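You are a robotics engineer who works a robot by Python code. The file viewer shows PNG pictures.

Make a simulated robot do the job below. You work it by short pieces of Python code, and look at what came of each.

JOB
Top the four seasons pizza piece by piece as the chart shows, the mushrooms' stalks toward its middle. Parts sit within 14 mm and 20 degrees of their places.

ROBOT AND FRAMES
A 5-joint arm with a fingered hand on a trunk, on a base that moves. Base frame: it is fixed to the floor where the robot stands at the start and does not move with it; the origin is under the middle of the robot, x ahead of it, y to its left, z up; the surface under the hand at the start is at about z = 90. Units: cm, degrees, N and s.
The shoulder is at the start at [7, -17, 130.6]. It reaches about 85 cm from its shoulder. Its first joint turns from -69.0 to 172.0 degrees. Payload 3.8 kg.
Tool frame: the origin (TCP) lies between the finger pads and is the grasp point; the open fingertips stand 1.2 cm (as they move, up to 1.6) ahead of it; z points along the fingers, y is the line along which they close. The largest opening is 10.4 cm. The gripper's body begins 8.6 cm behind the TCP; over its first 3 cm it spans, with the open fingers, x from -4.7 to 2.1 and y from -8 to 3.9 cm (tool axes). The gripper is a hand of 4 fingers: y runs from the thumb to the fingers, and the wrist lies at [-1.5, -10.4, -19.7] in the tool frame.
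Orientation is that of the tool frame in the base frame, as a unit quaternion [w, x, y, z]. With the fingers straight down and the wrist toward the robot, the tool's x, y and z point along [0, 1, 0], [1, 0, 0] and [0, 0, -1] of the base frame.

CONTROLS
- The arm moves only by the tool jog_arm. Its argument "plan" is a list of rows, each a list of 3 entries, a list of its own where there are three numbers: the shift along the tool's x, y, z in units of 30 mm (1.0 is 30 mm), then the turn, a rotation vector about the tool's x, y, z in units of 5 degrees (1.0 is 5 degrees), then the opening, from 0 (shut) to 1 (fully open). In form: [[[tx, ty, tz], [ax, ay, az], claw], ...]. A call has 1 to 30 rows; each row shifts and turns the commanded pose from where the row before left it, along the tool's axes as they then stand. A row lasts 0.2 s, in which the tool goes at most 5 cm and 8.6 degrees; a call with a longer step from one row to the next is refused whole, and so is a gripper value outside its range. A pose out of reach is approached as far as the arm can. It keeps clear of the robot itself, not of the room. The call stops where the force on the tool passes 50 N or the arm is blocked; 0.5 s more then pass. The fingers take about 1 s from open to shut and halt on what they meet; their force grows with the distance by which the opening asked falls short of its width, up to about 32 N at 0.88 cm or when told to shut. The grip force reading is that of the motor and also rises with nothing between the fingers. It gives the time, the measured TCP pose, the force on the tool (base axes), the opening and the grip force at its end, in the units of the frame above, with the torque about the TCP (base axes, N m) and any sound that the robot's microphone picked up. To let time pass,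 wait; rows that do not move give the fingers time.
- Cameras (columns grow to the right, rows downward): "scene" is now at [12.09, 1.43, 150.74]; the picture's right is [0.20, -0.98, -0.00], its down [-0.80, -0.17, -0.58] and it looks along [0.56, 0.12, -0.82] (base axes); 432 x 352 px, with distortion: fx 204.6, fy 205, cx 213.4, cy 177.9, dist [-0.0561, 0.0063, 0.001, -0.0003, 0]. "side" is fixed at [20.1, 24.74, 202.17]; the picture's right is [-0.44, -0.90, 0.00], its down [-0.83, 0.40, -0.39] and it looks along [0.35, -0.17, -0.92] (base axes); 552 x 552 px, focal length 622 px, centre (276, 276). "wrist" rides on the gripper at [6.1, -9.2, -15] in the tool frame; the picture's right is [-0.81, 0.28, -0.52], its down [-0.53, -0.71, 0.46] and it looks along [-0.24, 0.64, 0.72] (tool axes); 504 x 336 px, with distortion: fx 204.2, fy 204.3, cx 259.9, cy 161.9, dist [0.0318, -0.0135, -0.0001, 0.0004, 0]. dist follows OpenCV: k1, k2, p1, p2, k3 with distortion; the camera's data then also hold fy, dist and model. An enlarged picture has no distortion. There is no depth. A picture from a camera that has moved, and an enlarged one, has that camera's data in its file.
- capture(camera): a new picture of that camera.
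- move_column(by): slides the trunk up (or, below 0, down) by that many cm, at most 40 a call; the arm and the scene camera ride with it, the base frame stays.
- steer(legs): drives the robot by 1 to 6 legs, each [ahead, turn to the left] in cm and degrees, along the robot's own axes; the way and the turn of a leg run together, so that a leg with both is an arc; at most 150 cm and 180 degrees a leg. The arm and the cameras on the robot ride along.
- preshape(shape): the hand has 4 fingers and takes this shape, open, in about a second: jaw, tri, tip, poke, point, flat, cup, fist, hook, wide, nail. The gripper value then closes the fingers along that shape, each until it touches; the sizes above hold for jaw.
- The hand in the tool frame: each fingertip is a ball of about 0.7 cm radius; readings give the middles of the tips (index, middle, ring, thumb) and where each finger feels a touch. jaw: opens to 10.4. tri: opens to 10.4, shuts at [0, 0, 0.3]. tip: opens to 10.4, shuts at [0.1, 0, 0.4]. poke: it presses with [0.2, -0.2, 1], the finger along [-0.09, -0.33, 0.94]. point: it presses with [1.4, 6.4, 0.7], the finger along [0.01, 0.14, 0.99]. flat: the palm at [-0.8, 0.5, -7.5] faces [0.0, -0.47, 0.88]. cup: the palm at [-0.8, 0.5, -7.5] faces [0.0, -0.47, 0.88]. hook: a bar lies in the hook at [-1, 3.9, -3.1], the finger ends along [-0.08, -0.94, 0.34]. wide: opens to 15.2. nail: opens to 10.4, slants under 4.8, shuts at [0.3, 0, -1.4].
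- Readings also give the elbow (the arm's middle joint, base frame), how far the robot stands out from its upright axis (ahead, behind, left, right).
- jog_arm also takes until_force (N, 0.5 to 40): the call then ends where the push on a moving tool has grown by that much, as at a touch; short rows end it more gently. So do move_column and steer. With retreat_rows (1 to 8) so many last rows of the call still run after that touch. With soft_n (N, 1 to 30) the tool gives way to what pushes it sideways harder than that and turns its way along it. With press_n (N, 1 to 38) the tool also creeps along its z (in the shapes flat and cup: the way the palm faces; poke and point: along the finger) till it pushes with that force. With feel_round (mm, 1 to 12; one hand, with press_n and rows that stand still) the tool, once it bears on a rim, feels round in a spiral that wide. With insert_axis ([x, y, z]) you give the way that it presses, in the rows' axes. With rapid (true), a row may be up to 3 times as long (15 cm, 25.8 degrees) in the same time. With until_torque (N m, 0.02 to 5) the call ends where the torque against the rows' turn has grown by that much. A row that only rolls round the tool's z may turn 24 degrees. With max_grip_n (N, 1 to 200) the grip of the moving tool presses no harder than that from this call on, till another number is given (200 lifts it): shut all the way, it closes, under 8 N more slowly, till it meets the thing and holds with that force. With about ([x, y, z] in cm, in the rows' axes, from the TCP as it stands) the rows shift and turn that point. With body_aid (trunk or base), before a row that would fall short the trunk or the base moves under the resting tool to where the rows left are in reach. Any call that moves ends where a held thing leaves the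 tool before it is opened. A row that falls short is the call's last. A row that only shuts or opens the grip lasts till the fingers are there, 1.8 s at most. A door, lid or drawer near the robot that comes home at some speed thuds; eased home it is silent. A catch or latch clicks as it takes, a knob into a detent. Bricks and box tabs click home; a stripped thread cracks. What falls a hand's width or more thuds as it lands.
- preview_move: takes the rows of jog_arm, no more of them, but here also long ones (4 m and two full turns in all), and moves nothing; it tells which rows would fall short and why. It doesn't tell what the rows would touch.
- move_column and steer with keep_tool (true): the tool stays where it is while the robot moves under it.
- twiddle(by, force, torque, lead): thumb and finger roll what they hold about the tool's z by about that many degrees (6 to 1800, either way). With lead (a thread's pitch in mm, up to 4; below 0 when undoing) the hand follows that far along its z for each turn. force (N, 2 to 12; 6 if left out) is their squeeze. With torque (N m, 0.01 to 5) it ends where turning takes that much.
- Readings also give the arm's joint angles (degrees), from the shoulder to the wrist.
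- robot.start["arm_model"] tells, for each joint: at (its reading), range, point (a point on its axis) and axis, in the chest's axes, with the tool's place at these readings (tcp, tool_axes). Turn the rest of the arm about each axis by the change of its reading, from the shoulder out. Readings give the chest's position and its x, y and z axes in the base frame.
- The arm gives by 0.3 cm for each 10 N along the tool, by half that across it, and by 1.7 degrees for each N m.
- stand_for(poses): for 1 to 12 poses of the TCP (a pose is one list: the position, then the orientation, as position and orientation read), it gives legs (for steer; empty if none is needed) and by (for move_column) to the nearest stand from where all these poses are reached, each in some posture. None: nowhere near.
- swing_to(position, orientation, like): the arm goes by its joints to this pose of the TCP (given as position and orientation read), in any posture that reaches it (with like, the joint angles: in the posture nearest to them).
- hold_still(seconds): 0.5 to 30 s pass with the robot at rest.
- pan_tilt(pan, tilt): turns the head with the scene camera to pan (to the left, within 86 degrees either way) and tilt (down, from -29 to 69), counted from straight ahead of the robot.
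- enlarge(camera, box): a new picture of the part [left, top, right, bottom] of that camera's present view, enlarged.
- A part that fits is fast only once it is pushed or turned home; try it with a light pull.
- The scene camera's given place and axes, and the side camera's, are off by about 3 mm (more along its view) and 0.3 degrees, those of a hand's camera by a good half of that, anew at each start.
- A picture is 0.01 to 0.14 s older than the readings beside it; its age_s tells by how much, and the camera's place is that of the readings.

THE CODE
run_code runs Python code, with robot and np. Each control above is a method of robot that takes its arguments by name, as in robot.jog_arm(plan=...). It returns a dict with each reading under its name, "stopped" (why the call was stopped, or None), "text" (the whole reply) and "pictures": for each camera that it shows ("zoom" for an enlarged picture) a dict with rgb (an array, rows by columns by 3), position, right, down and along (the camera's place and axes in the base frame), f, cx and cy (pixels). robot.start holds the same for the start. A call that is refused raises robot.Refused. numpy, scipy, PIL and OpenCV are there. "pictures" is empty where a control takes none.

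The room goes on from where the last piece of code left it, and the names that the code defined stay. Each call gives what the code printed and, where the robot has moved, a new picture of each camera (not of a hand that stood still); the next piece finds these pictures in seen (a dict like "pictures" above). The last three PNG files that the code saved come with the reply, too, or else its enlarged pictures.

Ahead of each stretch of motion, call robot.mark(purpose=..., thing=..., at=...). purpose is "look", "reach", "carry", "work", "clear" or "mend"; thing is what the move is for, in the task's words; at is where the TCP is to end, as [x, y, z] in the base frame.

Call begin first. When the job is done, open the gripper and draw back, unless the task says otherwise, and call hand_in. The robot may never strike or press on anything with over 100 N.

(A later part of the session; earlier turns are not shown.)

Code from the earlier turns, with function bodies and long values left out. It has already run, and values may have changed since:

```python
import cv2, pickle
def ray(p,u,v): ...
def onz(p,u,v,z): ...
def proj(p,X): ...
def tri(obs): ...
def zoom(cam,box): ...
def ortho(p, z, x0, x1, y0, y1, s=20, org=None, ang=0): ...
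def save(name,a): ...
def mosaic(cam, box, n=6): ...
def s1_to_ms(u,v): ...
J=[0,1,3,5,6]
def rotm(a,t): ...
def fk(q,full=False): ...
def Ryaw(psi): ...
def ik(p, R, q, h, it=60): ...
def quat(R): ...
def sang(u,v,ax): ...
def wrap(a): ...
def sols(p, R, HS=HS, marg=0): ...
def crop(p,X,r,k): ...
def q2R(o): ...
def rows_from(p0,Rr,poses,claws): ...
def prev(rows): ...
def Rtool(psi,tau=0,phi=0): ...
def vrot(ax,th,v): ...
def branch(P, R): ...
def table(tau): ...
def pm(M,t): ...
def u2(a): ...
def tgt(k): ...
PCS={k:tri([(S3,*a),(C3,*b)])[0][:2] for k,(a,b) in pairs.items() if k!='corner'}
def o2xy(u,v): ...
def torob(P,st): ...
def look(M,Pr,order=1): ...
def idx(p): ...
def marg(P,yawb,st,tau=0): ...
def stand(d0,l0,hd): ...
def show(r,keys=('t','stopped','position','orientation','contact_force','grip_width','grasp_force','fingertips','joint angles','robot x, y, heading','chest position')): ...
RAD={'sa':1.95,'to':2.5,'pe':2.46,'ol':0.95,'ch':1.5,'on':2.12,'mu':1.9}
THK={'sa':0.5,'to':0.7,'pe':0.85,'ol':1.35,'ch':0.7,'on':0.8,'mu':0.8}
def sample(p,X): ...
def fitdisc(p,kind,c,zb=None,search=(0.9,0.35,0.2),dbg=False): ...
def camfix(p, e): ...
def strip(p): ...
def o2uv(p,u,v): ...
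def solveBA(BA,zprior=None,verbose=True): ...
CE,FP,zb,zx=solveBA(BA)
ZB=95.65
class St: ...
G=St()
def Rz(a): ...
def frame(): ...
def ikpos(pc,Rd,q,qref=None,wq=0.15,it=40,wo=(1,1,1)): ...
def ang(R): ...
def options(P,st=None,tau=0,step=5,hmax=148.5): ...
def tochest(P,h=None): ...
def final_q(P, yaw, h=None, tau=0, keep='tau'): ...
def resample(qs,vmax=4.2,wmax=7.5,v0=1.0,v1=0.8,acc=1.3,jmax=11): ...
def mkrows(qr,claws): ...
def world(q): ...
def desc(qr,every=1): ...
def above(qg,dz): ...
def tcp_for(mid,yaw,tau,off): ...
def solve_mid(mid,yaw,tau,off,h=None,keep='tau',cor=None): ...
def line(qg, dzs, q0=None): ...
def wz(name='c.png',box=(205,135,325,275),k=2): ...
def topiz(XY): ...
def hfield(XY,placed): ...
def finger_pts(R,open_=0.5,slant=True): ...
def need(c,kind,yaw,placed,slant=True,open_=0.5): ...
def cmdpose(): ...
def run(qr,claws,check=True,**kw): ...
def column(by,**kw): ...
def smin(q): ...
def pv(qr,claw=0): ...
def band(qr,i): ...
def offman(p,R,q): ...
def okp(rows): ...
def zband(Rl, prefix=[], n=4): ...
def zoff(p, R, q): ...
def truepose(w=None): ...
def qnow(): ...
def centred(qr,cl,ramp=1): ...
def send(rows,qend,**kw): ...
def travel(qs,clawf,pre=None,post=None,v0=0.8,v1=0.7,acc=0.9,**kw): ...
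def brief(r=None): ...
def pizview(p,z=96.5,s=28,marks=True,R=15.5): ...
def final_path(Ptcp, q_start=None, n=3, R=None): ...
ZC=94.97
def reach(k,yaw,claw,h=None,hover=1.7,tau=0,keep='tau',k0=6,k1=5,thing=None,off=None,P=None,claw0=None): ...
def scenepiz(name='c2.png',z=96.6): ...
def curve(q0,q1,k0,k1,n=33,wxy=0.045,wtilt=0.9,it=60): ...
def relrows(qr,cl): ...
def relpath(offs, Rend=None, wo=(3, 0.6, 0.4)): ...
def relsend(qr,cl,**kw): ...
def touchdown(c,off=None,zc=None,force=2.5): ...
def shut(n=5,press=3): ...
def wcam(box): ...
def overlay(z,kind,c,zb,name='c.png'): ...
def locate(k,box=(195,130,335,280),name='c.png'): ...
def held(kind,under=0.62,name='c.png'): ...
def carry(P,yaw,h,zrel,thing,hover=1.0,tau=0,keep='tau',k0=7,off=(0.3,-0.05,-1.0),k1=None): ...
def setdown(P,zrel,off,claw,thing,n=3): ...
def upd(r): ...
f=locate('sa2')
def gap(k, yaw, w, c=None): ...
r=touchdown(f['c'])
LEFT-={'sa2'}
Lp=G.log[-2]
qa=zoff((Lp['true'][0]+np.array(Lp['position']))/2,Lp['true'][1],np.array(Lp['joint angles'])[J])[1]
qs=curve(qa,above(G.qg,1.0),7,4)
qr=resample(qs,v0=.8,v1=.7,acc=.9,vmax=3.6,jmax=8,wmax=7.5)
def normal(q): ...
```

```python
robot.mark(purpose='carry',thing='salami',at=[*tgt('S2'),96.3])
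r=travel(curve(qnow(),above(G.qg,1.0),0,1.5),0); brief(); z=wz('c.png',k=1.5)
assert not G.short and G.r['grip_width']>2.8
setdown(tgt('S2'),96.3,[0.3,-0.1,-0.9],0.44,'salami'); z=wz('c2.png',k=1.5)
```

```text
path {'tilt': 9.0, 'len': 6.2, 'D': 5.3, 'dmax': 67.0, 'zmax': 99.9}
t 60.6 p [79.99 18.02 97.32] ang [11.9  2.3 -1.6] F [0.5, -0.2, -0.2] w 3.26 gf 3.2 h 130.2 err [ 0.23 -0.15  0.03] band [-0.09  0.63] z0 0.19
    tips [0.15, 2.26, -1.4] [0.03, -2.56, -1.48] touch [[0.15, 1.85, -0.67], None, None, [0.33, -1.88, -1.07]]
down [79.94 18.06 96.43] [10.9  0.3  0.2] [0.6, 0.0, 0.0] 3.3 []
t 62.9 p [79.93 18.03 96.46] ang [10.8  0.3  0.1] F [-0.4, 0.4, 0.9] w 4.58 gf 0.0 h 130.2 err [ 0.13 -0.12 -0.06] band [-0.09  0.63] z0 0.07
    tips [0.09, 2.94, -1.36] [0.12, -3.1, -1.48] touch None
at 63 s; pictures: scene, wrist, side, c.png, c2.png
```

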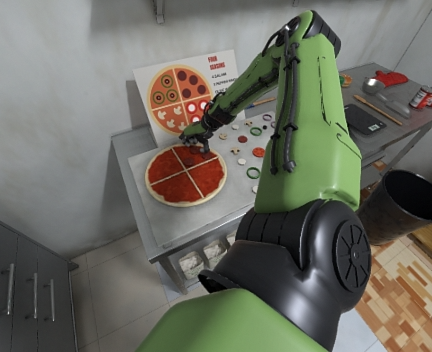

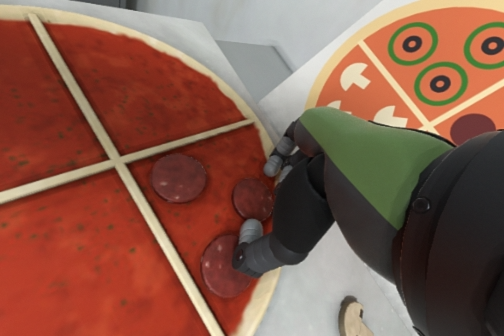

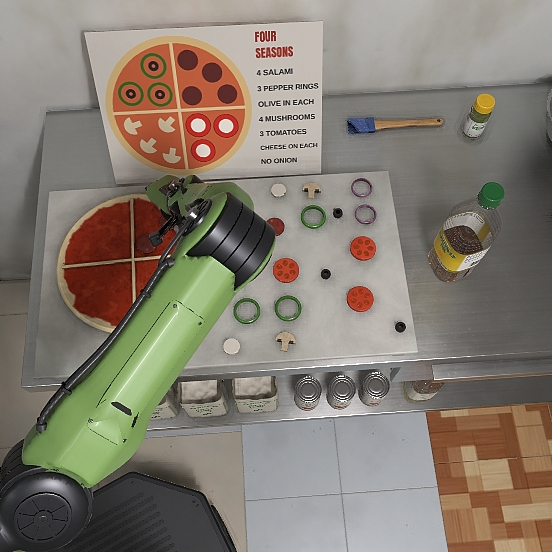

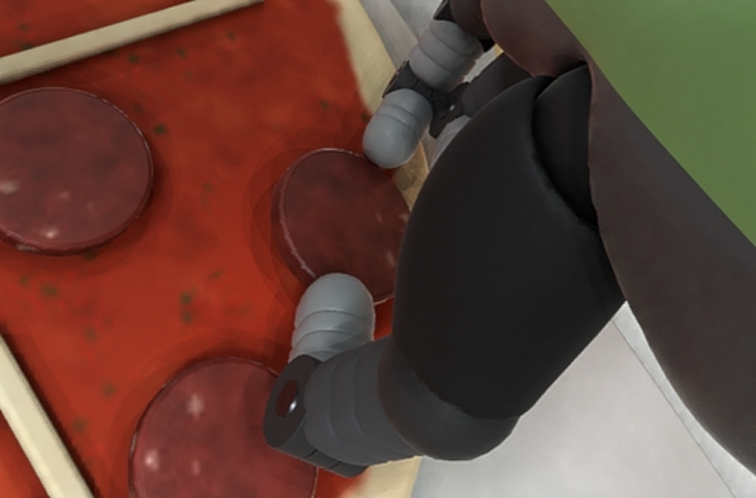

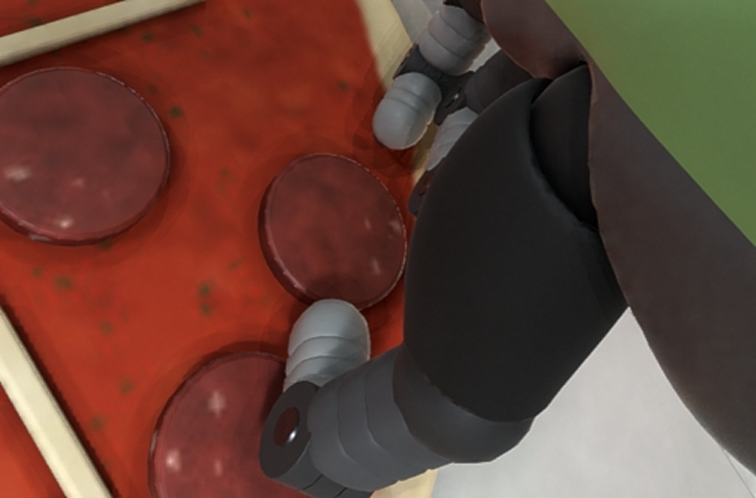

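```python
print(gap('sa1',17,4.8))
reach('sa1',17,0.46,thing='salami',k1=4)
f=locate('sa1'); sp=scenepiz()
SAL=[('sa',tgt(j),0) for j in('S1','S2','S3','S4')]
ys=np.arange(-20,101,10); print('yaw    ',' '.join(f'{y:4d}' for y in ys))
for k,oth in (('P3',[]),('P3',['P1','P2']),('P1',['P3']),('P2',['P3']),('P1',[]),('P2',[])):
    print(k,oth,' '.join(f'{need(tgt(k),"pe",y,SAL+[("pe",tgt(j),0) for j in oth]):4.2f}' for y in ys))
for k in ('pe1','pe2','pe3','ol1','ol2','ol3'): print(k,' '.join(f'{a:.0f}:{h:.1f}({gap(k,a,5.8 if k[0]=="p" else 3)[0]})' for a,h,q in options([*PCS[k],95.0])))
for k in ('P1','P2','P3'): print(k,' '.join(f'{a:.0f}:{h:.1f}' for a,h,q in options([*tgt(k),96.2])))
```

```text
(0.79, 'mu1')
goal sa1 [-52.  99.  59.  38.  89.] [15.9 -0.   0. ]
   path {'tilt': 8.6, 'len': 23.1, 'D': 19.9, 'dmax': 67.3, 'zmax': 100.4}
t 66.1 p [70.29  0.64 96.66] ang [17.8  2.5 -0.7] F [0.3, -0.3, 0.9] w 4.79 gf 0.0 h 130.2 err [-0.01  0.04 -0.01] band [-0.33  0.45] z0 -0.02
    tips [0.12, 3.13, -1.39] [0.09, -3.08, -1.48] touch None
seen sa1 [-0.07 -0.03] dr -0.02 n 62 in tool [ 0.11 -0.13  1.02]
yaw      -20  -10    0   10   20   30   40   50   60   70   80   90  100
P3 [] 0.38 0.38 0.38 0.37 0.24 0.22 0.37 0.38 0.38 0.38 0.38 0.38 0.37
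P3 ['P1', 'P2'] 0.85 0.85 0.84 0.65 0.24 0.22 0.61 0.84 0.85 0.85 0.85 0.71 0.37
P1 ['P3'] 0.85 0.85 0.84 0.65 0.44 0.39 0.25 0.32 0.37 0.37 0.37 0.32 0.18
P2 ['P3'] 0.37 0.37 0.32 0.21 0.39 0.44 0.61 0.84 0.85 0.85 0.85 0.71 0.00
P1 [] 0.42 0.44 0.45 0.45 0.44 0.39 0.25 0.32 0.37 0.37 0.37 0.32 0.18
P2 [] 0.37 0.37 0.32 0.21 0.39 0.44 0.45 0.45 0.44 0.42 0.32 0.08 0.00
pe1 -32:133.8(-0.54) -27:133.1(-0.6) -22:132.3(-0.59) -17:131.4(-0.52) -12:130.4(-0.44) -7:129.2(-0.26) -2:127.8(-0.02) 3:126.1(0.28) 8:124.1(0.63) 13:121.6(0.99) 18:118.1(1.35)
pe2 -47:143.7(0.36) -42:146.1(0.4) -37:148.0(0.52) -12:148.3(0.06) -7:148.0(0.13) -2:147.6(0.26) 3:147.2(0.47) 8:146.7(0.75) 13:146.2(1.09) 18:145.6(1.31) 23:145.1(1.24) 28:144.5(1.25) 33:143.9(1.34) 38:143.3(0.97) 43:142.7(0.64) 48:142.1(0.37)
pe3 -52:146.5(0.19) -47:148.4(-0.05) -2:148.0(0.52) 3:147.3(0.85) 8:146.6(1.18) 13:145.8(1.55) 18:145.1(1.93) 23:144.3(2.14) 28:143.5(1.74) 33:142.6(1.34) 38:141.8(0.97) 43:141.0(0.64) 48:140.3(0.37)
ol1 -32:130.3(1.67) -27:129.2(1.86) -22:128.0(2.04) -17:126.5(1.91) -12:124.6(1.63) -7:122.3(1.38) -2:118.9(1.17)
ol2 -47:143.1(2.91) -42:143.4(3.2) -37:143.6(3.5) -32:143.7(3.49) -27:143.6(3.18) -22:143.4(2.86) -17:143.0(2.54) -12:142.4(2.23) -7:141.7(1.95) -2:140.9(1.69) 3:140.0(1.47) 8:139.0(1.29) 13:137.9(1.15) 18:136.7(1.06) 23:135.5(1.01) 28:134.2(1.01) 33:132.8(1.05) 38:131.3(1.03) 43:129.8(0.9) 48:128.3(0.81) 53:126.6(0.76) 58:124.9(0.75)
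ol3 -67:146.2(5.85) -62:147.2(5.83) -57:147.9(5.64) -52:148.1(5.43) -47:148.1(5.19) -42:147.7(4.92) -37:147.1(4.62) -32:146.3(4.29) -27:145.3(3.95) -22:144.2(3.62) -17:142.9(3.3) -12:141.5(2.99) -7:140.0(2.71) -2:138.4(2.45) 3:136.6(2.23) 8:134.6(2.05) 13:132.4(1.9) 18:130.0(1.81) 23:127.0(1.76) 28:122.1(1.77)
P1 -7:131.2 -2:128.7 3:126.7 8:125.0 13:123.4 18:121.9 23:120.3 28:118.6 33:116.7 38:114.4 43:111.2
P2 8:125.3 13:123.7 18:122.2 23:120.9 28:119.5 33:118.0 38:116.2 43:114.0 48:110.8
P3 -7:132.5 -2:130.8 3:129.5 8:128.5 13:127.7 18:127.0 23:126.3 28:125.6 33:124.8 38:124.0 43:123.0 48:121.9 53:120.6 58:119.1 63:117.3 68:115.0 73:111.7
at 66 s; pictures: scene, wrist, side, c.png, c2.png
```

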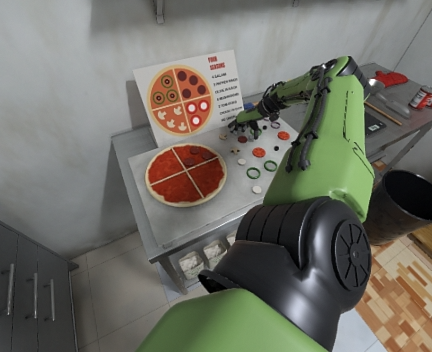

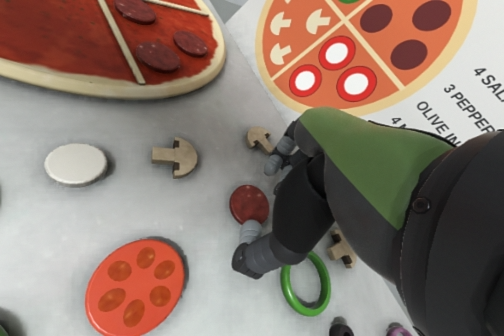

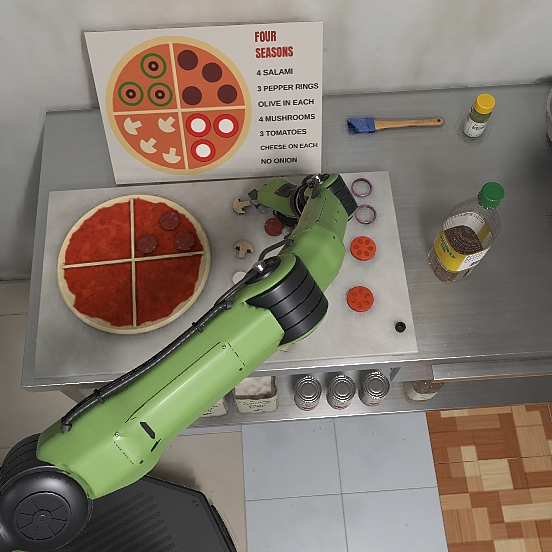

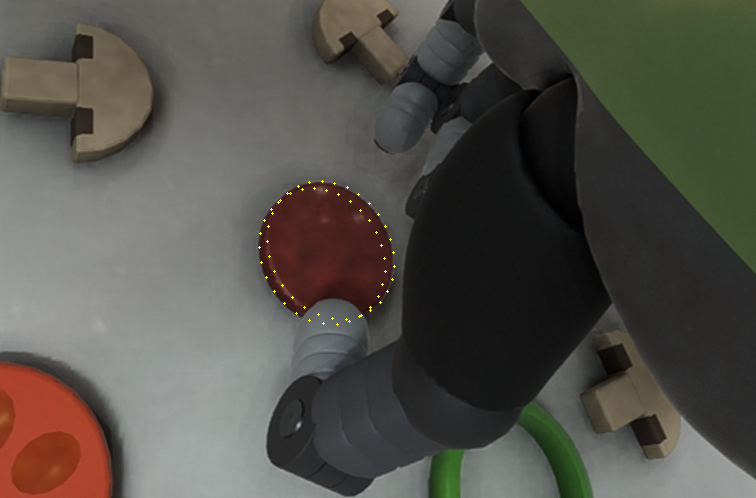

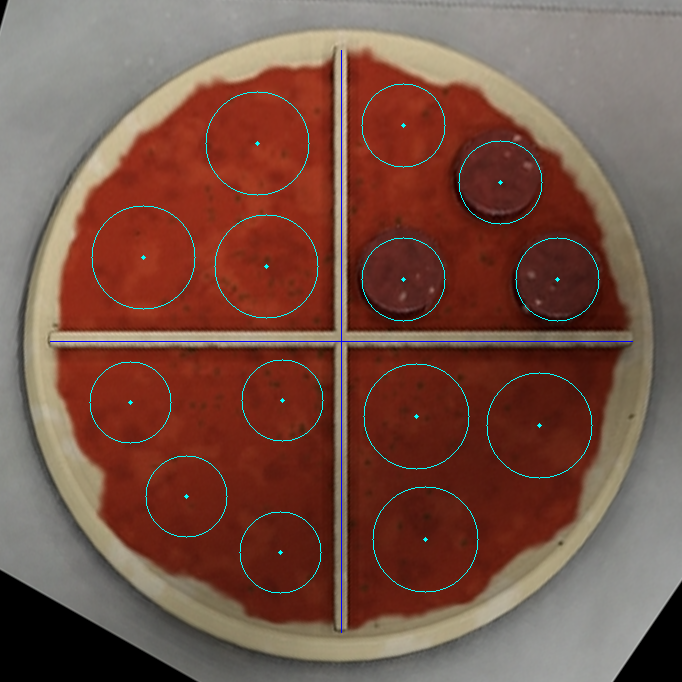

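```python
r=touchdown(f['c'])
assert r['stopped']
shut(4,press=None); assert 3.0<G.r['grip_width']<3.8
LEFT-={'sa1'}
carry(tgt('S1'),16,124.2,96.1,'salami'); z=wz('c.png',k=1.5)
assert G.r['grip_width']>2.8
setdown(tgt('S1'),96.1,[0.3,0.05,-0.9],0.44,'salami'); z=wz('c2.png',k=1.5)
```

```text
touch at [70.24  0.45 94.99] piece in tool [ 0.33 -0.02 -0.95] [16.2  0.2  0. ] [0.0, 0.3, 0.2] [[0.52, 2.75, -0.54], None, None, None] stopped in row 8: th []
t 68.8 p [70.23  0.46 94.97] ang [16.2  0.2  0. ] F [-0.4, -0.4, 1.3] w 3.68 gf 2.7 h 130.2 err [ 0.01 -0.13  0.54] band [-0.33  0.45] z0 0.18
    tips [0.19, 2.38, -1.33] [0.13, -2.63, -1.5] touch [[0.27, 1.96, -1.13], None, None, [0.07, -2.02, -1.22]]
goal [-47. 125.  89.  13. 113.] [19.2  0.  -0. ]
   path {'tilt': 5.9, 'len': 28.0, 'D': 25.0, 'dmax': 69.3, 'zmax': 103.1}
t 73.0 p [84.03 21.46 97.11] ang [19.7  1.4 -1.1] F [0.0, 0.1, -0.3] w 3.26 gf 4.2 h 124.1 err [ 0.21 -0.16  0.  ] band [-0.27  0.27] z0 0.26
    tips [0.22, 2.29, -1.4] [0.1, -2.61, -1.42] touch [[-0.04, 1.75, -1.0], None, None, [-0.21, -1.98, -0.61]]
down [83.54 21.33 96.22] [20.4  0.9  0.1] [-0.4, -0.2, -0.2] 3.26 []
t 75.3 p [83.54 21.31 96.21] ang [20.4  0.8  0.1] F [-0.4, -0.4, -0.9] w 4.42 gf 0.0 h 124.1 err [-0.09 -0.09 -0.14] band [-0.27  0.27] z0 0.11
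    tips [0.03, 2.99, -1.38] [0.1, -3.12, -1.38] touch None
at 75 s; pictures: scene, wrist, side, c.png, c2.png
```

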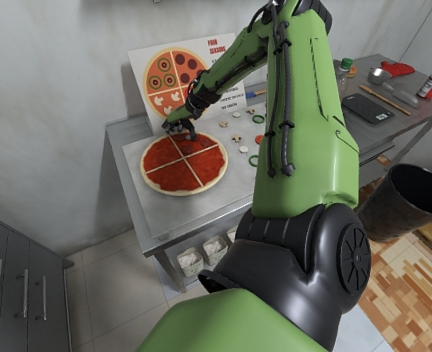

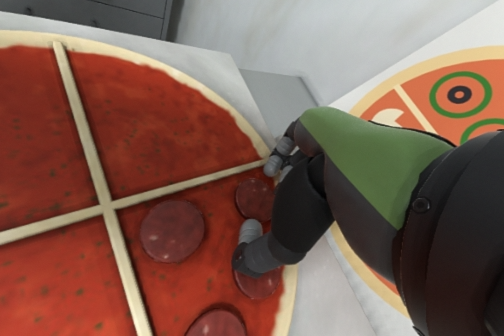

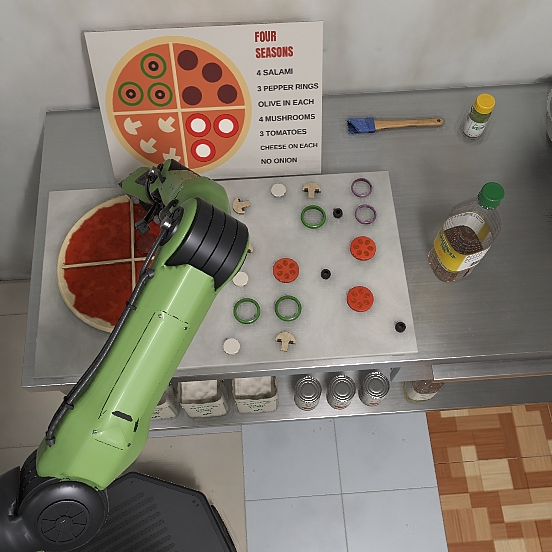

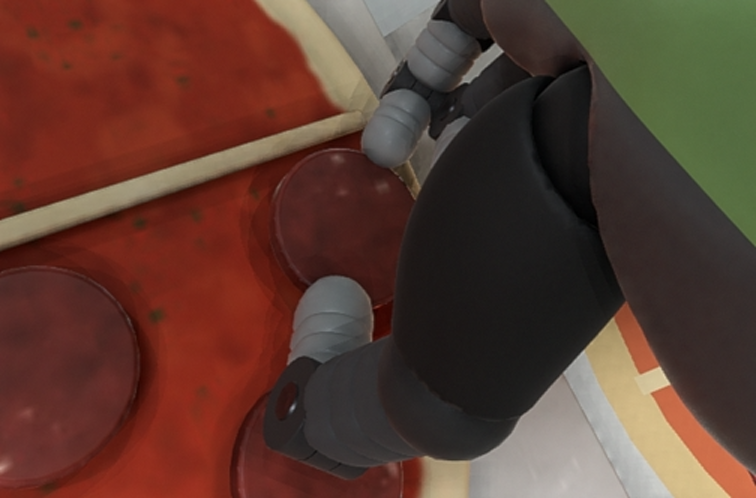

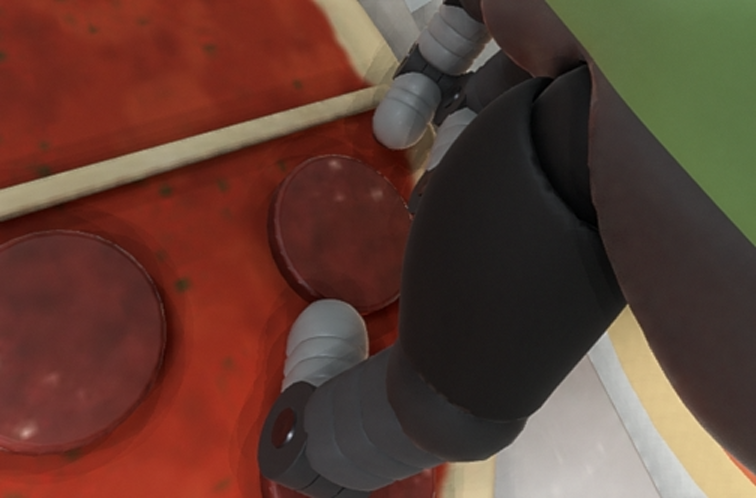

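```python
reach('pe1',8,0.555,thing='pepper ring',k1=4,hover=2.2)
f=locate('pe1'); sp=scenepiz()
```

```text
goal pe1 [-53. 100.  42.  51.  97.] [ 6.8 -0.  -0. ]
   path {'tilt': 6.6, 'len': 34.7, 'D': 32.0, 'dmax': 70.3, 'zmax': 100.5}
t 78.7 p [68.73 -7.13 96.93] ang [ 8.   1.7 -0.2] F [-0.5, -0.3, 0.3] w 5.66 gf 0.0 h 124.1 err [-0.12 -0.06 -0.24] band [-0.75  0.33] z0 0.08
    tips [-0.07, 3.55, -0.74] [0.01, -3.65, -0.79] touch None
seen pe1 [ 0.05 -0.04] dr -0.01 n 65 in tool [0.16 0.11 1.28]
at 79 s; pictures: scene, wrist, side, c.png, c2.png
```

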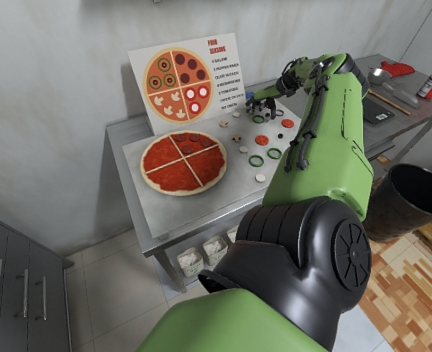

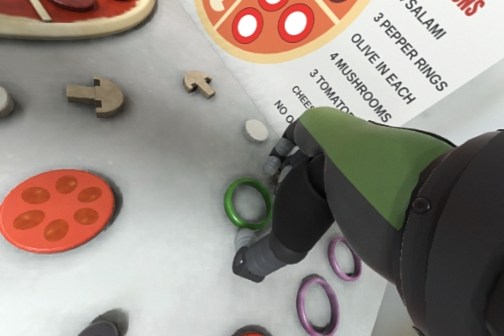

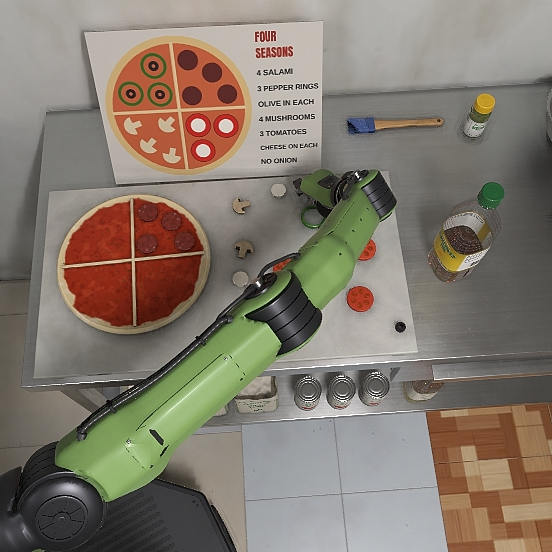

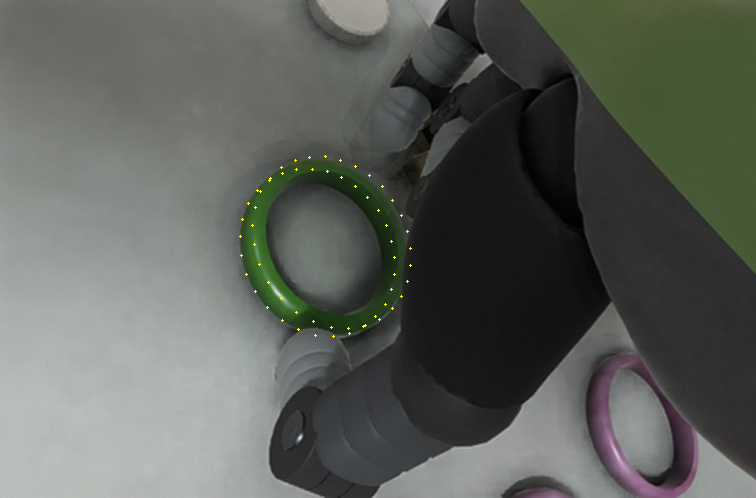

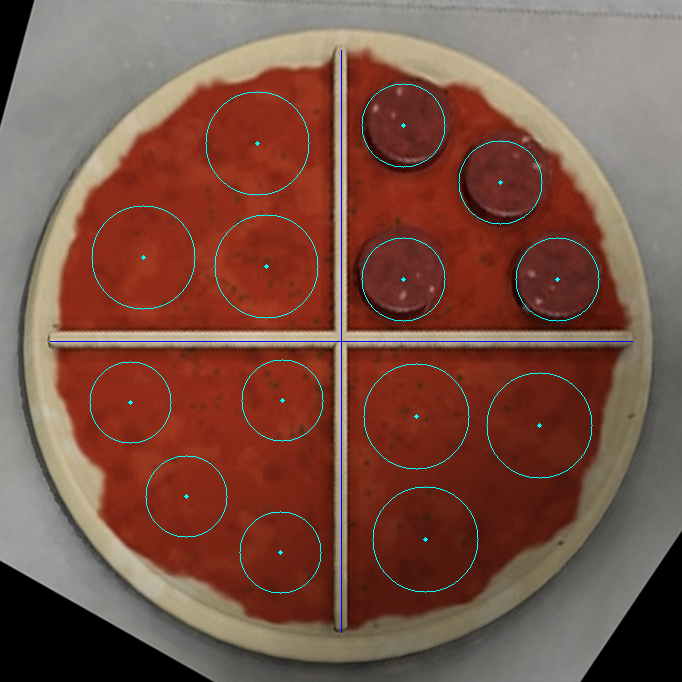

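```python
def touchwide(c,off=(0.15,-0.03,-1.4),force=2.5,c2=0.465):
    Rg=fk(G.qg)[1]; Rw=Rz(G.st[2])@Rg
    d=(np.r_[c,0]-Rw@np.array(off)-G.p)[:2]; H=G.p[2]-ZC
    h1=list(np.linspace(H,0.98,max(2,int(np.ceil((H-.98)/.5)))+1)[1:]); h2=[0.55,0.36]+list(np.arange(0.24,-0.5,-0.12))
    offs=[np.r_[d*min(1,(i+1)/2),z-H] for i,z in enumerate(h1+h2)]
    qr=relpath(offs,Rg); r=relsend(qr,[G.claw]*len(h1)+[c2]*len(h2),until_force=force); G.claw=c2
    print('touch at',G.p.round(2),'piece in tool',(G.R.T@(np.r_[c,ZB+.3]-G.p)).round(2),ang(G.R),r['contact_force'],r['grip_width'],r.get('touch'),str(r['stopped'])[:20],G.short)
    return r
r=touchwide(f['c']); z=wz('c.png',k=1.5)
assert r['stopped'] and G.p[2]<ZC+.25
shut(4,press=None); z=wz('c2.png',k=1.5)
```

```text
touch at [68.77 -7.02 95.5 ] piece in tool [ 0.1   0.06 -0.45] [7.2 0.7 0.1] [-0.2, -0.4, -0.1] 5.24 None stopped in row 5: th []
Traceback (most recent call last):
  File "code59", line 11, in <module>
    assert r['stopped'] and G.p[2]<ZC+.25
           ^^^^^^^^^^^^^^^^^^^^^^^^^^^^^^
AssertionError
at 80 s; pictures: scene, wrist, side, c.png
```

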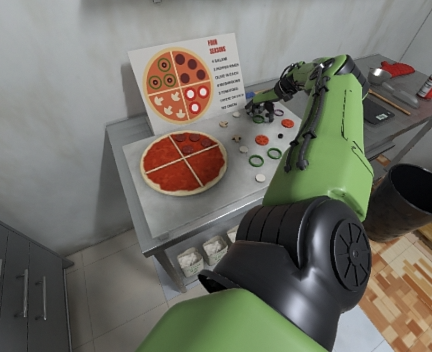

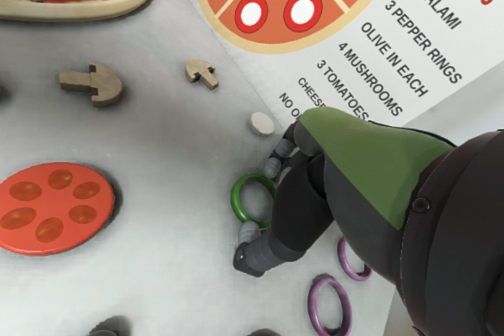

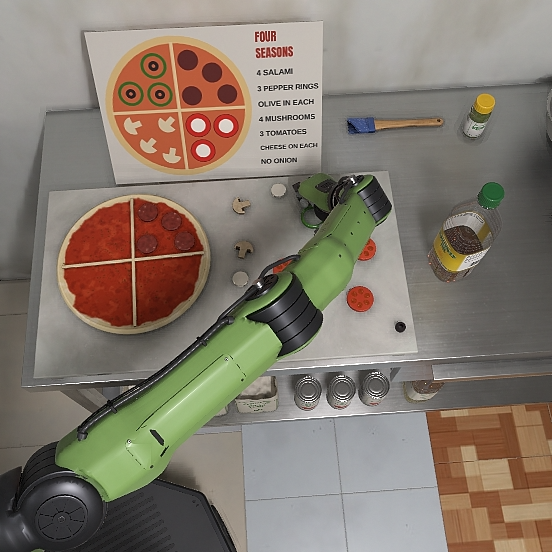

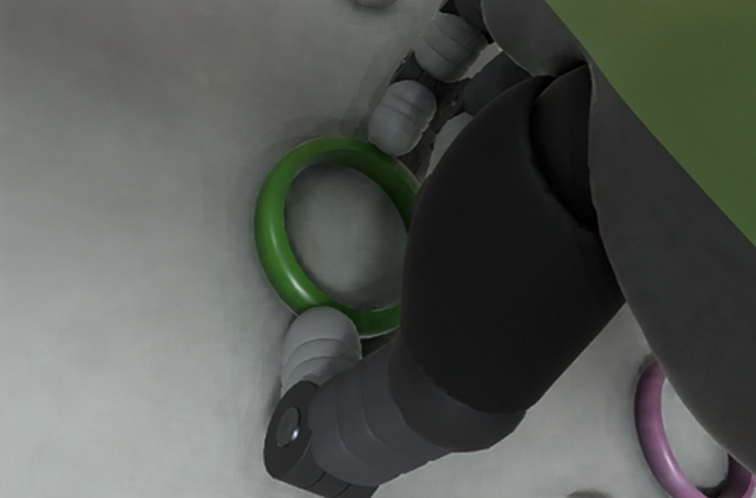

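```python
print(G.r['fingertips'])
H=G.p[2]-ZC
qr=[qnow()]+relpath([np.r_[0,0,z-H] for z in np.arange(0.36,-0.5,-0.12)],fk(G.qg)[1])
r=relsend(qr,0.462,until_force=2.5); G.claw=0.462; brief()
assert r['stopped'] and G.p[2]<ZC+.25
shut(4,press=None); z=wz('c2.png',k=1.5)
```

```text
[[0.14, 2.92, -1.1], [-0.96, -0.27, -5.15], [-2.45, -0.67, -6.05], [0.03, -3.12, -1.05]]
t 82.2 p [68.91 -7.03 95.07] ang [6.8 0.2 0. ] F [0.5, 0.5, 1.7] w 4.84 gf 0.2 h 124.1 err [ 0.14 -0.01  0.54] band [-0.75  0.33] z0 0.01
    tips [0.13, 3.17, -1.42] [0.07, -3.24, -1.4] touch [None, None, None, [-0.36, -2.67, -0.6]]
    !! stopped in row 8 the force on the tool changed by as much as was asked; the commanded pose now lies on the row's line, as far along as the tool got
t 83.7 p [68.91 -7.04 95.04] ang [6.8 0.2 0.1] F [-0.7, -0.6, -0.1] w 4.23 gf 3.4 h 124.1 err [ 0.14 -0.01  0.54] band [-0.75  0.33] z0 0.06
    tips [0.17, 2.76, -1.38] [0.13, -2.87, -1.51] touch [[0.14, 2.28, -1.36], None, None, [0.09, -2.17, -1.5]]
at 84 s; pictures: scene, wrist, side, c2.png
```

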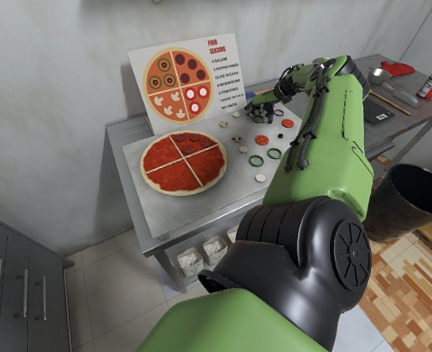

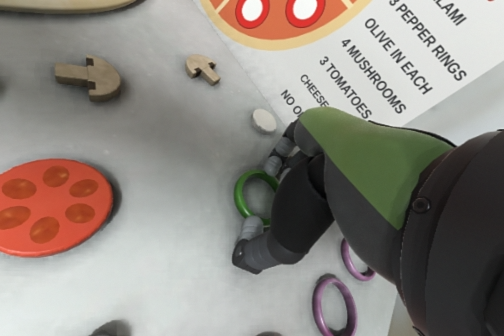

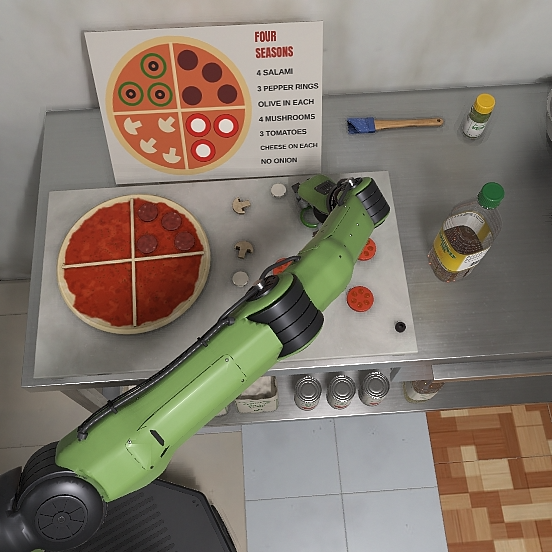

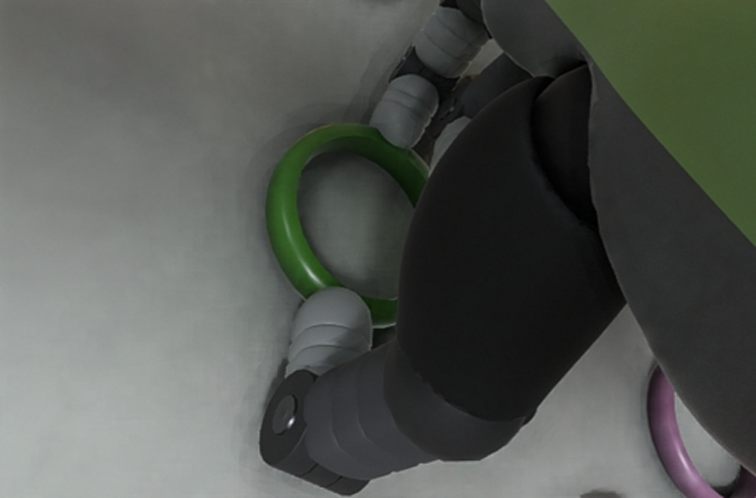

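```python
LEFT-={'pe1'}
carry(tgt('P2'),12,None,96.1,'pepper ring',off=(0.15,0,-1.0)); o=held('pe',0.68)
assert G.r['grip_width']>3.8
```

```text
goal [-47. 142. 113. -14. 135.] [11.5 -0.   0. ]
   path {'tilt': 8.5, 'len': 47.3, 'D': 43.8, 'dmax': 68.8, 'zmax': 100.2}
t 85.2 p [72.84 -0.11 98.87] ang [21.2  5.8 -1.7] F [-0.4, -0.7, 0.3] w 2.93 gf 0.0 h 124.1 err [ -9.11 -34.83   1.77] band [-0.6  -0.12] z0 0.3
    tips [0.13, 2.05, -1.44] [0.25, -2.19, -1.59] touch None
    !! stopped in row 6 the held thing left the tool; the commanded pose is now the measured one
Traceback (most recent call last):
  File "code61", line 3, in <module>
    carry(tgt('P2'),12,None,96.1,'pepper ring',off=(0.15,0,-1.0)); o=held('pe',0.68)
    ~~~~~^^^^^^^^^^^^^^^^^^^^^^^^^^^^^^^^^^^^^^^^^^^^^^^^^^^^^^^^
  File "code50", line 38, in carry
    if G.short or r['stopped']: brief(); raise RuntimeError('carry stopped')
                                         ^^^^^^^^^^^^^^^^^^^^^^^^^^^^^^^^^^^
RuntimeError: carry stopped
at 86 s; pictures: scene, wrist, side
```

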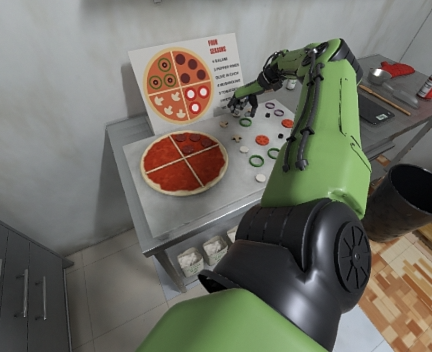

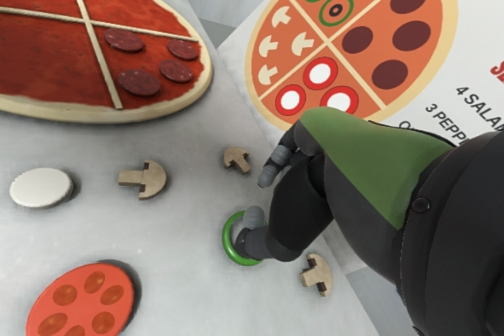

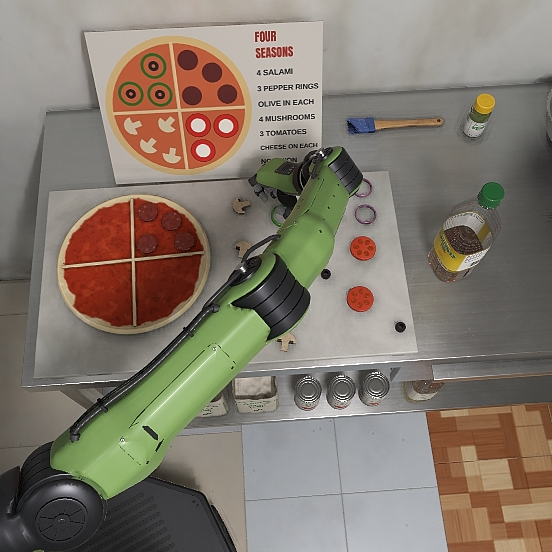

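```python
zg=camfix(z,CE['wrist']); Lg=G.log[-2]; pg,Rg=Lg['true']
for dz in (0,0.15,0.3,0.45):
    f=fitdisc(zg,'pe',PCS['pe1'],zb=ZB+dz,search=(0.5,0.25,0.15)); print(dz,(Rg.T@(np.r_[f['c'],f['z']]-pg)).round(2),round(f['dr'],2),f['n'])
LEFT|={'pe1'}; G.claw=0
zz=wcam((195,130,345,310)); c=onz(camfix(seen['wrist'],CE['wrist']),248,238,96.05)[:2]; f=fitdisc(zz,'pe',c); print(c,f)
overlay(zz,'pe',f['c'],ZB,'c.png')
z2=zoom('wrist',[240,140,324,196]); save('c2.png',cv2.resize(z2['rgb'],None,fx=2,fy=2,interpolation=cv2.INTER_CUBIC))
z3=zoom('scene',[210,85,282,143]); save('c3.png',cv2.resize(z3['rgb'],None,fx=2.5,fy=2.5,interpolation=cv2.INTER_CUBIC))
print(G.r['text'])
```

```text
0 [ 0.22  0.01 -1.16] -0.07 40
0.15 [ 0.29 -0.09 -1.3 ] -0.09 42
0.3 [ 0.35 -0.18 -1.45] -0.12 42
0.45 [ 0.42 -0.28 -1.6 ] -0.14 40
[71.38895512 -1.91556512] {'c': array([71.52090563, -1.89533752]), 'dr': np.float64(0.017383521952487924), 'n': 45, 'z': 96.075, 'uv': array([211.73503564, 195.24933285])}
t: 85.2
position: [72.75, -0.11, 98.86]
orientation: [-0.033, 0.564, 0.824, 0.041]
contact_force: [-0.4, -0.7, 0.3]
moment: [0.06, -0.03, 0.02]
grip_width: 2.93
grasp_force: 0.0
shape: nail
fingertips: [[0.13, 2.05, -1.44], [-0.91, -0.37, -4.81], [-2.51, -0.76, -5.57], [0.25, -2.19, -1.59]]
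joint angles: [-49.3, 105.7, 0.0, 45.1, 0.0, 61.2, 95.2]
elbow: [46.3, 13.27, 127.78]
joints allow a turn about the tool's z of: [0.0, 0.0]
trunk travel left (down, up): [-69.4, 24.6]
robot x, y, heading: [27.84, 61.85, 3.1]
stands out: [47.5, 27.2, 30.9, 76.5]
chest position: [27.75, 61.75, 124.11]
chest axes: [[0.9986, 0.0523, 0.0013], [-0.0523, 0.9986, 0.0019], [-0.0012, -0.0019, 1.0]]
head pan, tilt: [-52.1, 51.9]
stopped in row 6: the held thing left the tool; the commanded pose is now the measured one
at 86 s; pictures: c.png, c2.png, c3.png
```

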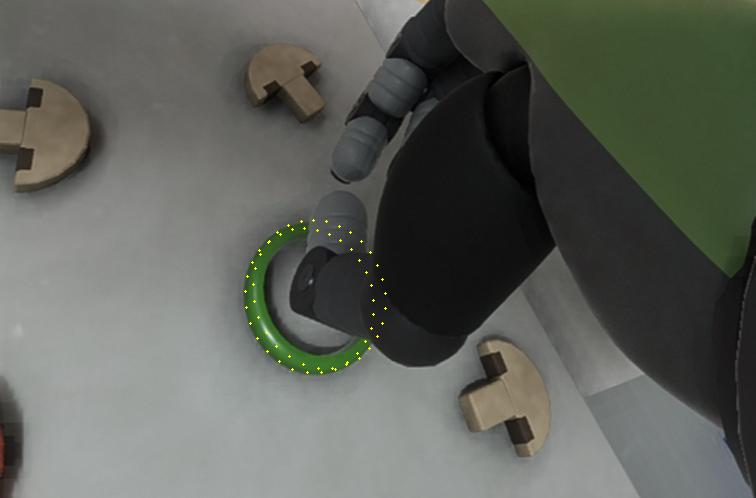

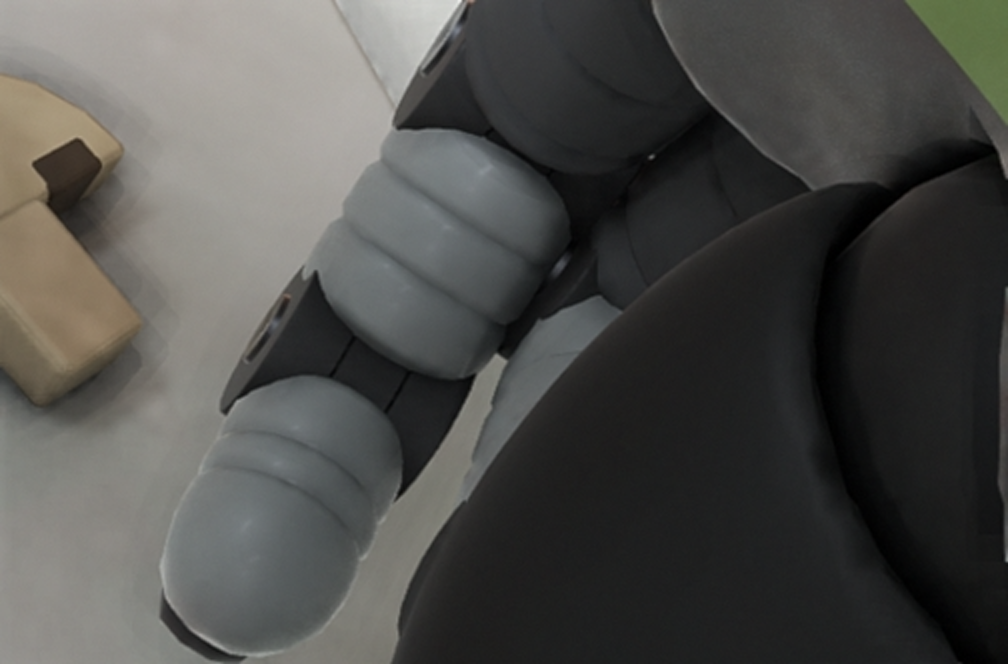

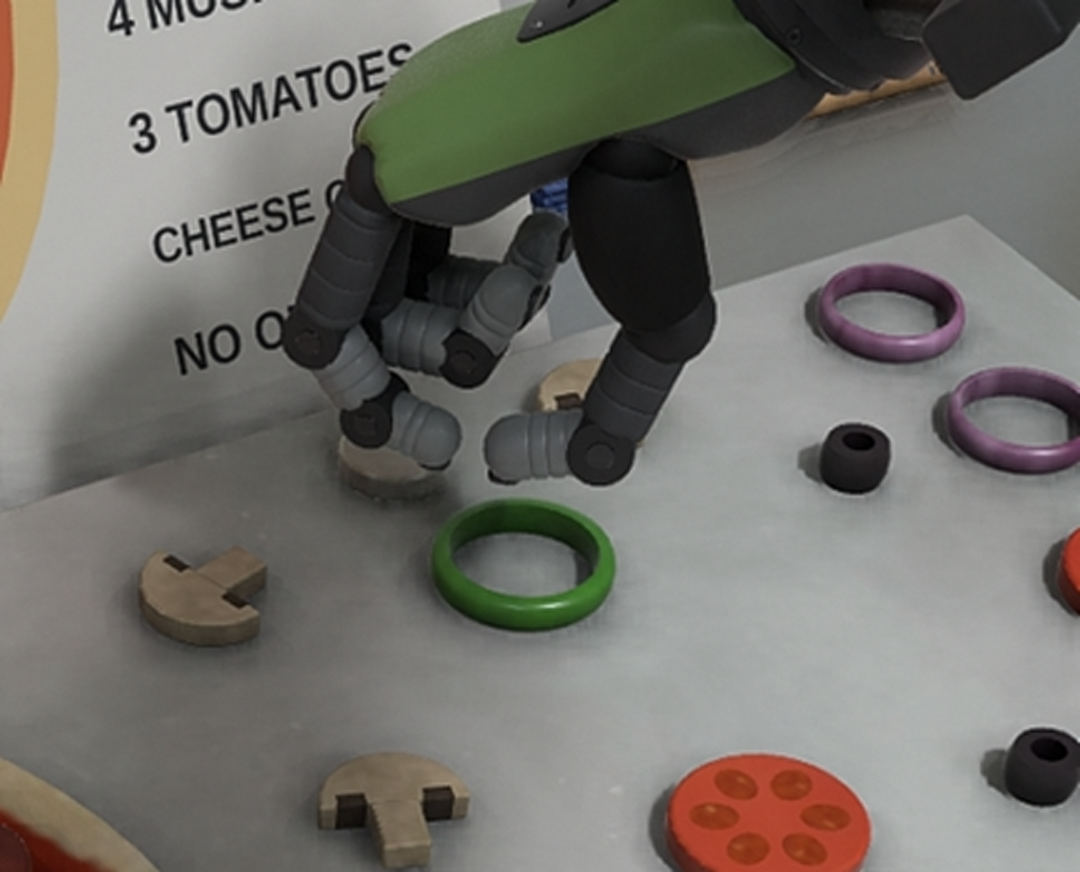

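```python
G.log.pop(); Ls=G.log[G.i0:]
G.st=np.r_[np.mean([L['chest position'][:2] for L in Ls],0),np.mean([np.degrees(np.arctan2(L['chest axes'][0][1],L['chest axes'][0][0])) for L in Ls[-4:]])]
G.pcam,G.R=truepose(); G.p=G.pcam.copy(); G.z0,G.qs=zoff(G.p,G.R,G.q); print(G.p,G.z0)
PCS['pe1']=f['c'].copy()
print(' '.join(f'{a:.0f}:{h:.1f}({gap("pe1",a,4.9)})' for a,h,q in options([*PCS['pe1'],95.0])))
qg=solve_mid([*PCS['pe1'],ZC+1.4],25,0,np.array([.15,-.03,-1.4])); G.qg=qg; print(ang(world(qg)[1]))
robot.mark(purpose='mend',thing='pepper ring',at=[*PCS['pe1'],ZC])
r=travel(curve(qnow(),above(qg,1.7),0,1.0),0.47,max_grip_n=200); G.claw=0.47; brief()
f=locate('pe1')
```

```text
[72.79184131 -0.15343394 99.11339851] -0.1786462544852278
-27:134.5((0.09, 'ch1')) -22:133.9((0.0, 'ch1')) -17:133.2((-0.03, 'ch1')) -12:132.5((-0.02, 'ch1')) -7:131.6((0.04, 'ch1')) -2:130.7((0.17, 'ch1')) 3:129.6((0.36, 'ch1')) 8:128.3((0.61, 'ch1')) 13:126.9((0.9, 'ch1')) 18:125.2((1.23, 'ch1')) 23:123.2((1.56, 'ch1')) 28:120.8((1.63, 'mu1')) 33:117.7((1.38, 'mu1')) 38:112.3((1.19, 'mu1'))
[20. -0.  0.]
   path {'tilt': 5.9, 'len': 3.3, 'D': 2.2, 'dmax': 67.4, 'zmax': 98.9}
t 87.3 p [71.74 -1.98 96.68] ang [21.   1.6 -0.7] F [-0.4, 0.0, 0.1] w 4.91 gf 0.1 h 124.1 err [0.14 0.05 0.01] band [-0.63  0.93] z0 0.23
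    tips [0.14, 3.13, -1.32] [0.09, -3.16, -1.43] touch None
seen pe1 [0.05 0.05] dr -0.01 n 54 in tool [ 0.15 -0.13  1.04]
at 87 s; pictures: scene, wrist, side, c.png
```

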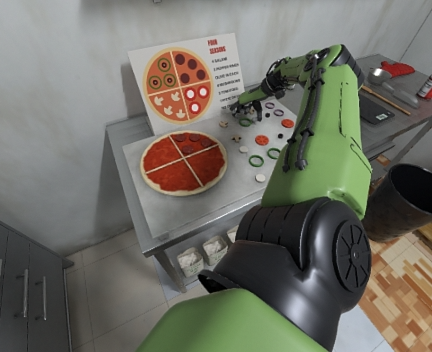

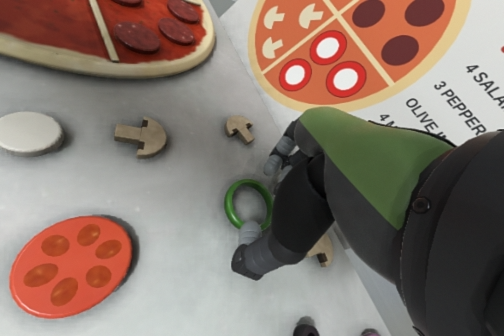

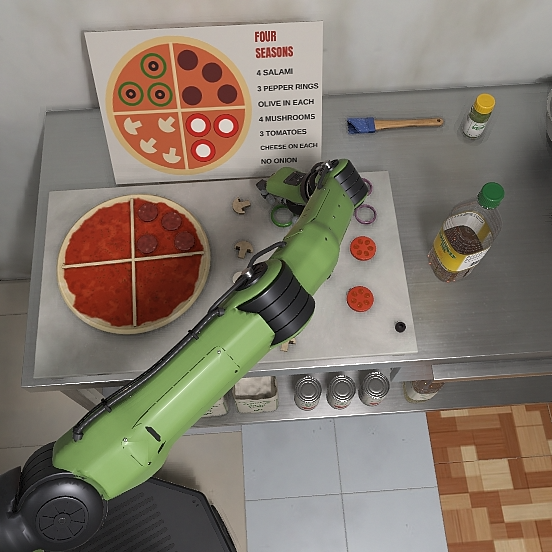

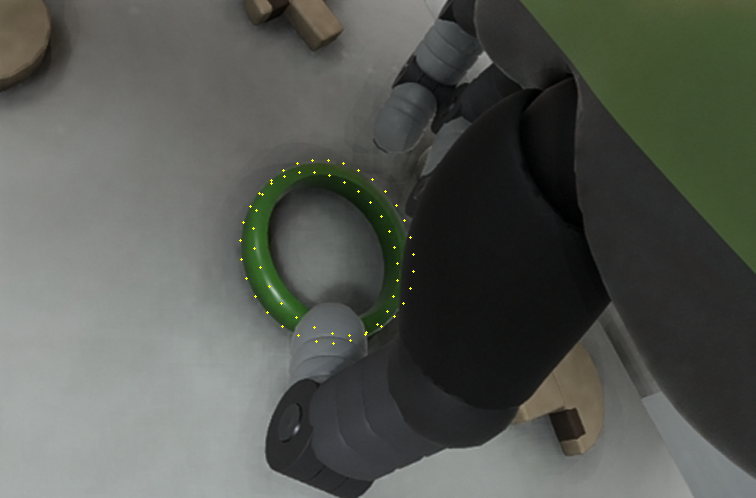

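```python
def shut(n=2,deep=0.17):
    rows=[]
    if deep:
        qd=relpath([np.array([0,0,-deep])]); rows=relrows(qd,G.claw)
    r=upd(robot.jog_arm(plan=rows+[[[0,0,0],[0,0,0],0]],max_grip_n=n)); G.claw=0; brief(); return r
def intool(kind,zc=-1.15,name='c.png'):
    z=wcam((205,140,325,270)); zb=G.p[2]-zc-THK[kind]/2
    f=fitdisc(z,kind,(G.p+G.R@[.2,0,-1])[:2],zb=zb,search=(0.5,0.25,0.15)); overlay(z,kind,f and f['c'],zb,name)
    if f:
        P=G.R.T@(np.r_[f['c'],f['z']]-G.p); C=G.R.T@(z['position']-G.p); tips=np.array(G.r['fingertips']); ym=(tips[0,1]+tips[3,1])/2
        Q=C+(P-C)*(ym-C[1])/(P[1]-C[1]); print('   in tool',P.round(2),'if mid-pinch',Q.round(2),'dr',round(f['dr'],2),f['n']); return Q
r=touchdown(f['c'],off=np.array([.15,-.03,-1.4]))
assert r['stopped'] and G.p[2]<ZC+.25
shut(2); intool('pe')
r=relsend(relpath([np.array([0,0,.5]),np.array([0,0,1.1])]),0); brief(); intool('pe',name='c2.png')
```

```text
touch at [71.67 -2.05 95.  ] piece in tool [ 0.23 -0.02 -0.95] [20.3  0.3 -0.2] [-0.6, -0.1, 1.4] [[0.35, 2.74, -0.49], None, None, [-0.34, -2.69, -0.52]] stopped in row 7: th []
t 90.1 p [71.61 -2.06 94.98] ang [20.3  0.2 -0.2] F [-0.2, -0.8, 2.9] w 4.31 gf 2.5 h 123.7 err [ 0.02 -0.07  0.62] band [-0.63  0.93] z0 -0.01
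    tips [0.1, 2.9, -1.39] [0.06, -2.93, -1.59] touch [[0.47, 2.48, -1.04], None, None, [-0.12, -2.33, -1.24]]
   in tool [ 0.29  0.03 -1.15] if mid-pinch [ 0.32 -0.02 -1.21] dr -0.04 43
t 90.9 p [71.54 -2.04 95.84] ang [21.   0.8  0.1] F [0.5, -0.2, 0.3] w 4.31 gf 1.9 h 123.8 err [-0.07  0.02 -0.3 ] band [-0.63  0.93] z0 -0.22
    tips [0.1, 2.9, -1.39] [0.06, -2.93, -1.59] touch [[0.18, 2.36, -1.35], None, None, [0.03, -2.32, -1.54]]
   in tool [ 0.3   0.03 -1.15] if mid-pinch [ 0.33 -0.02 -1.22] dr -0.06 44
at 91 s; pictures: scene, wrist, side, c.png, c2.png
```

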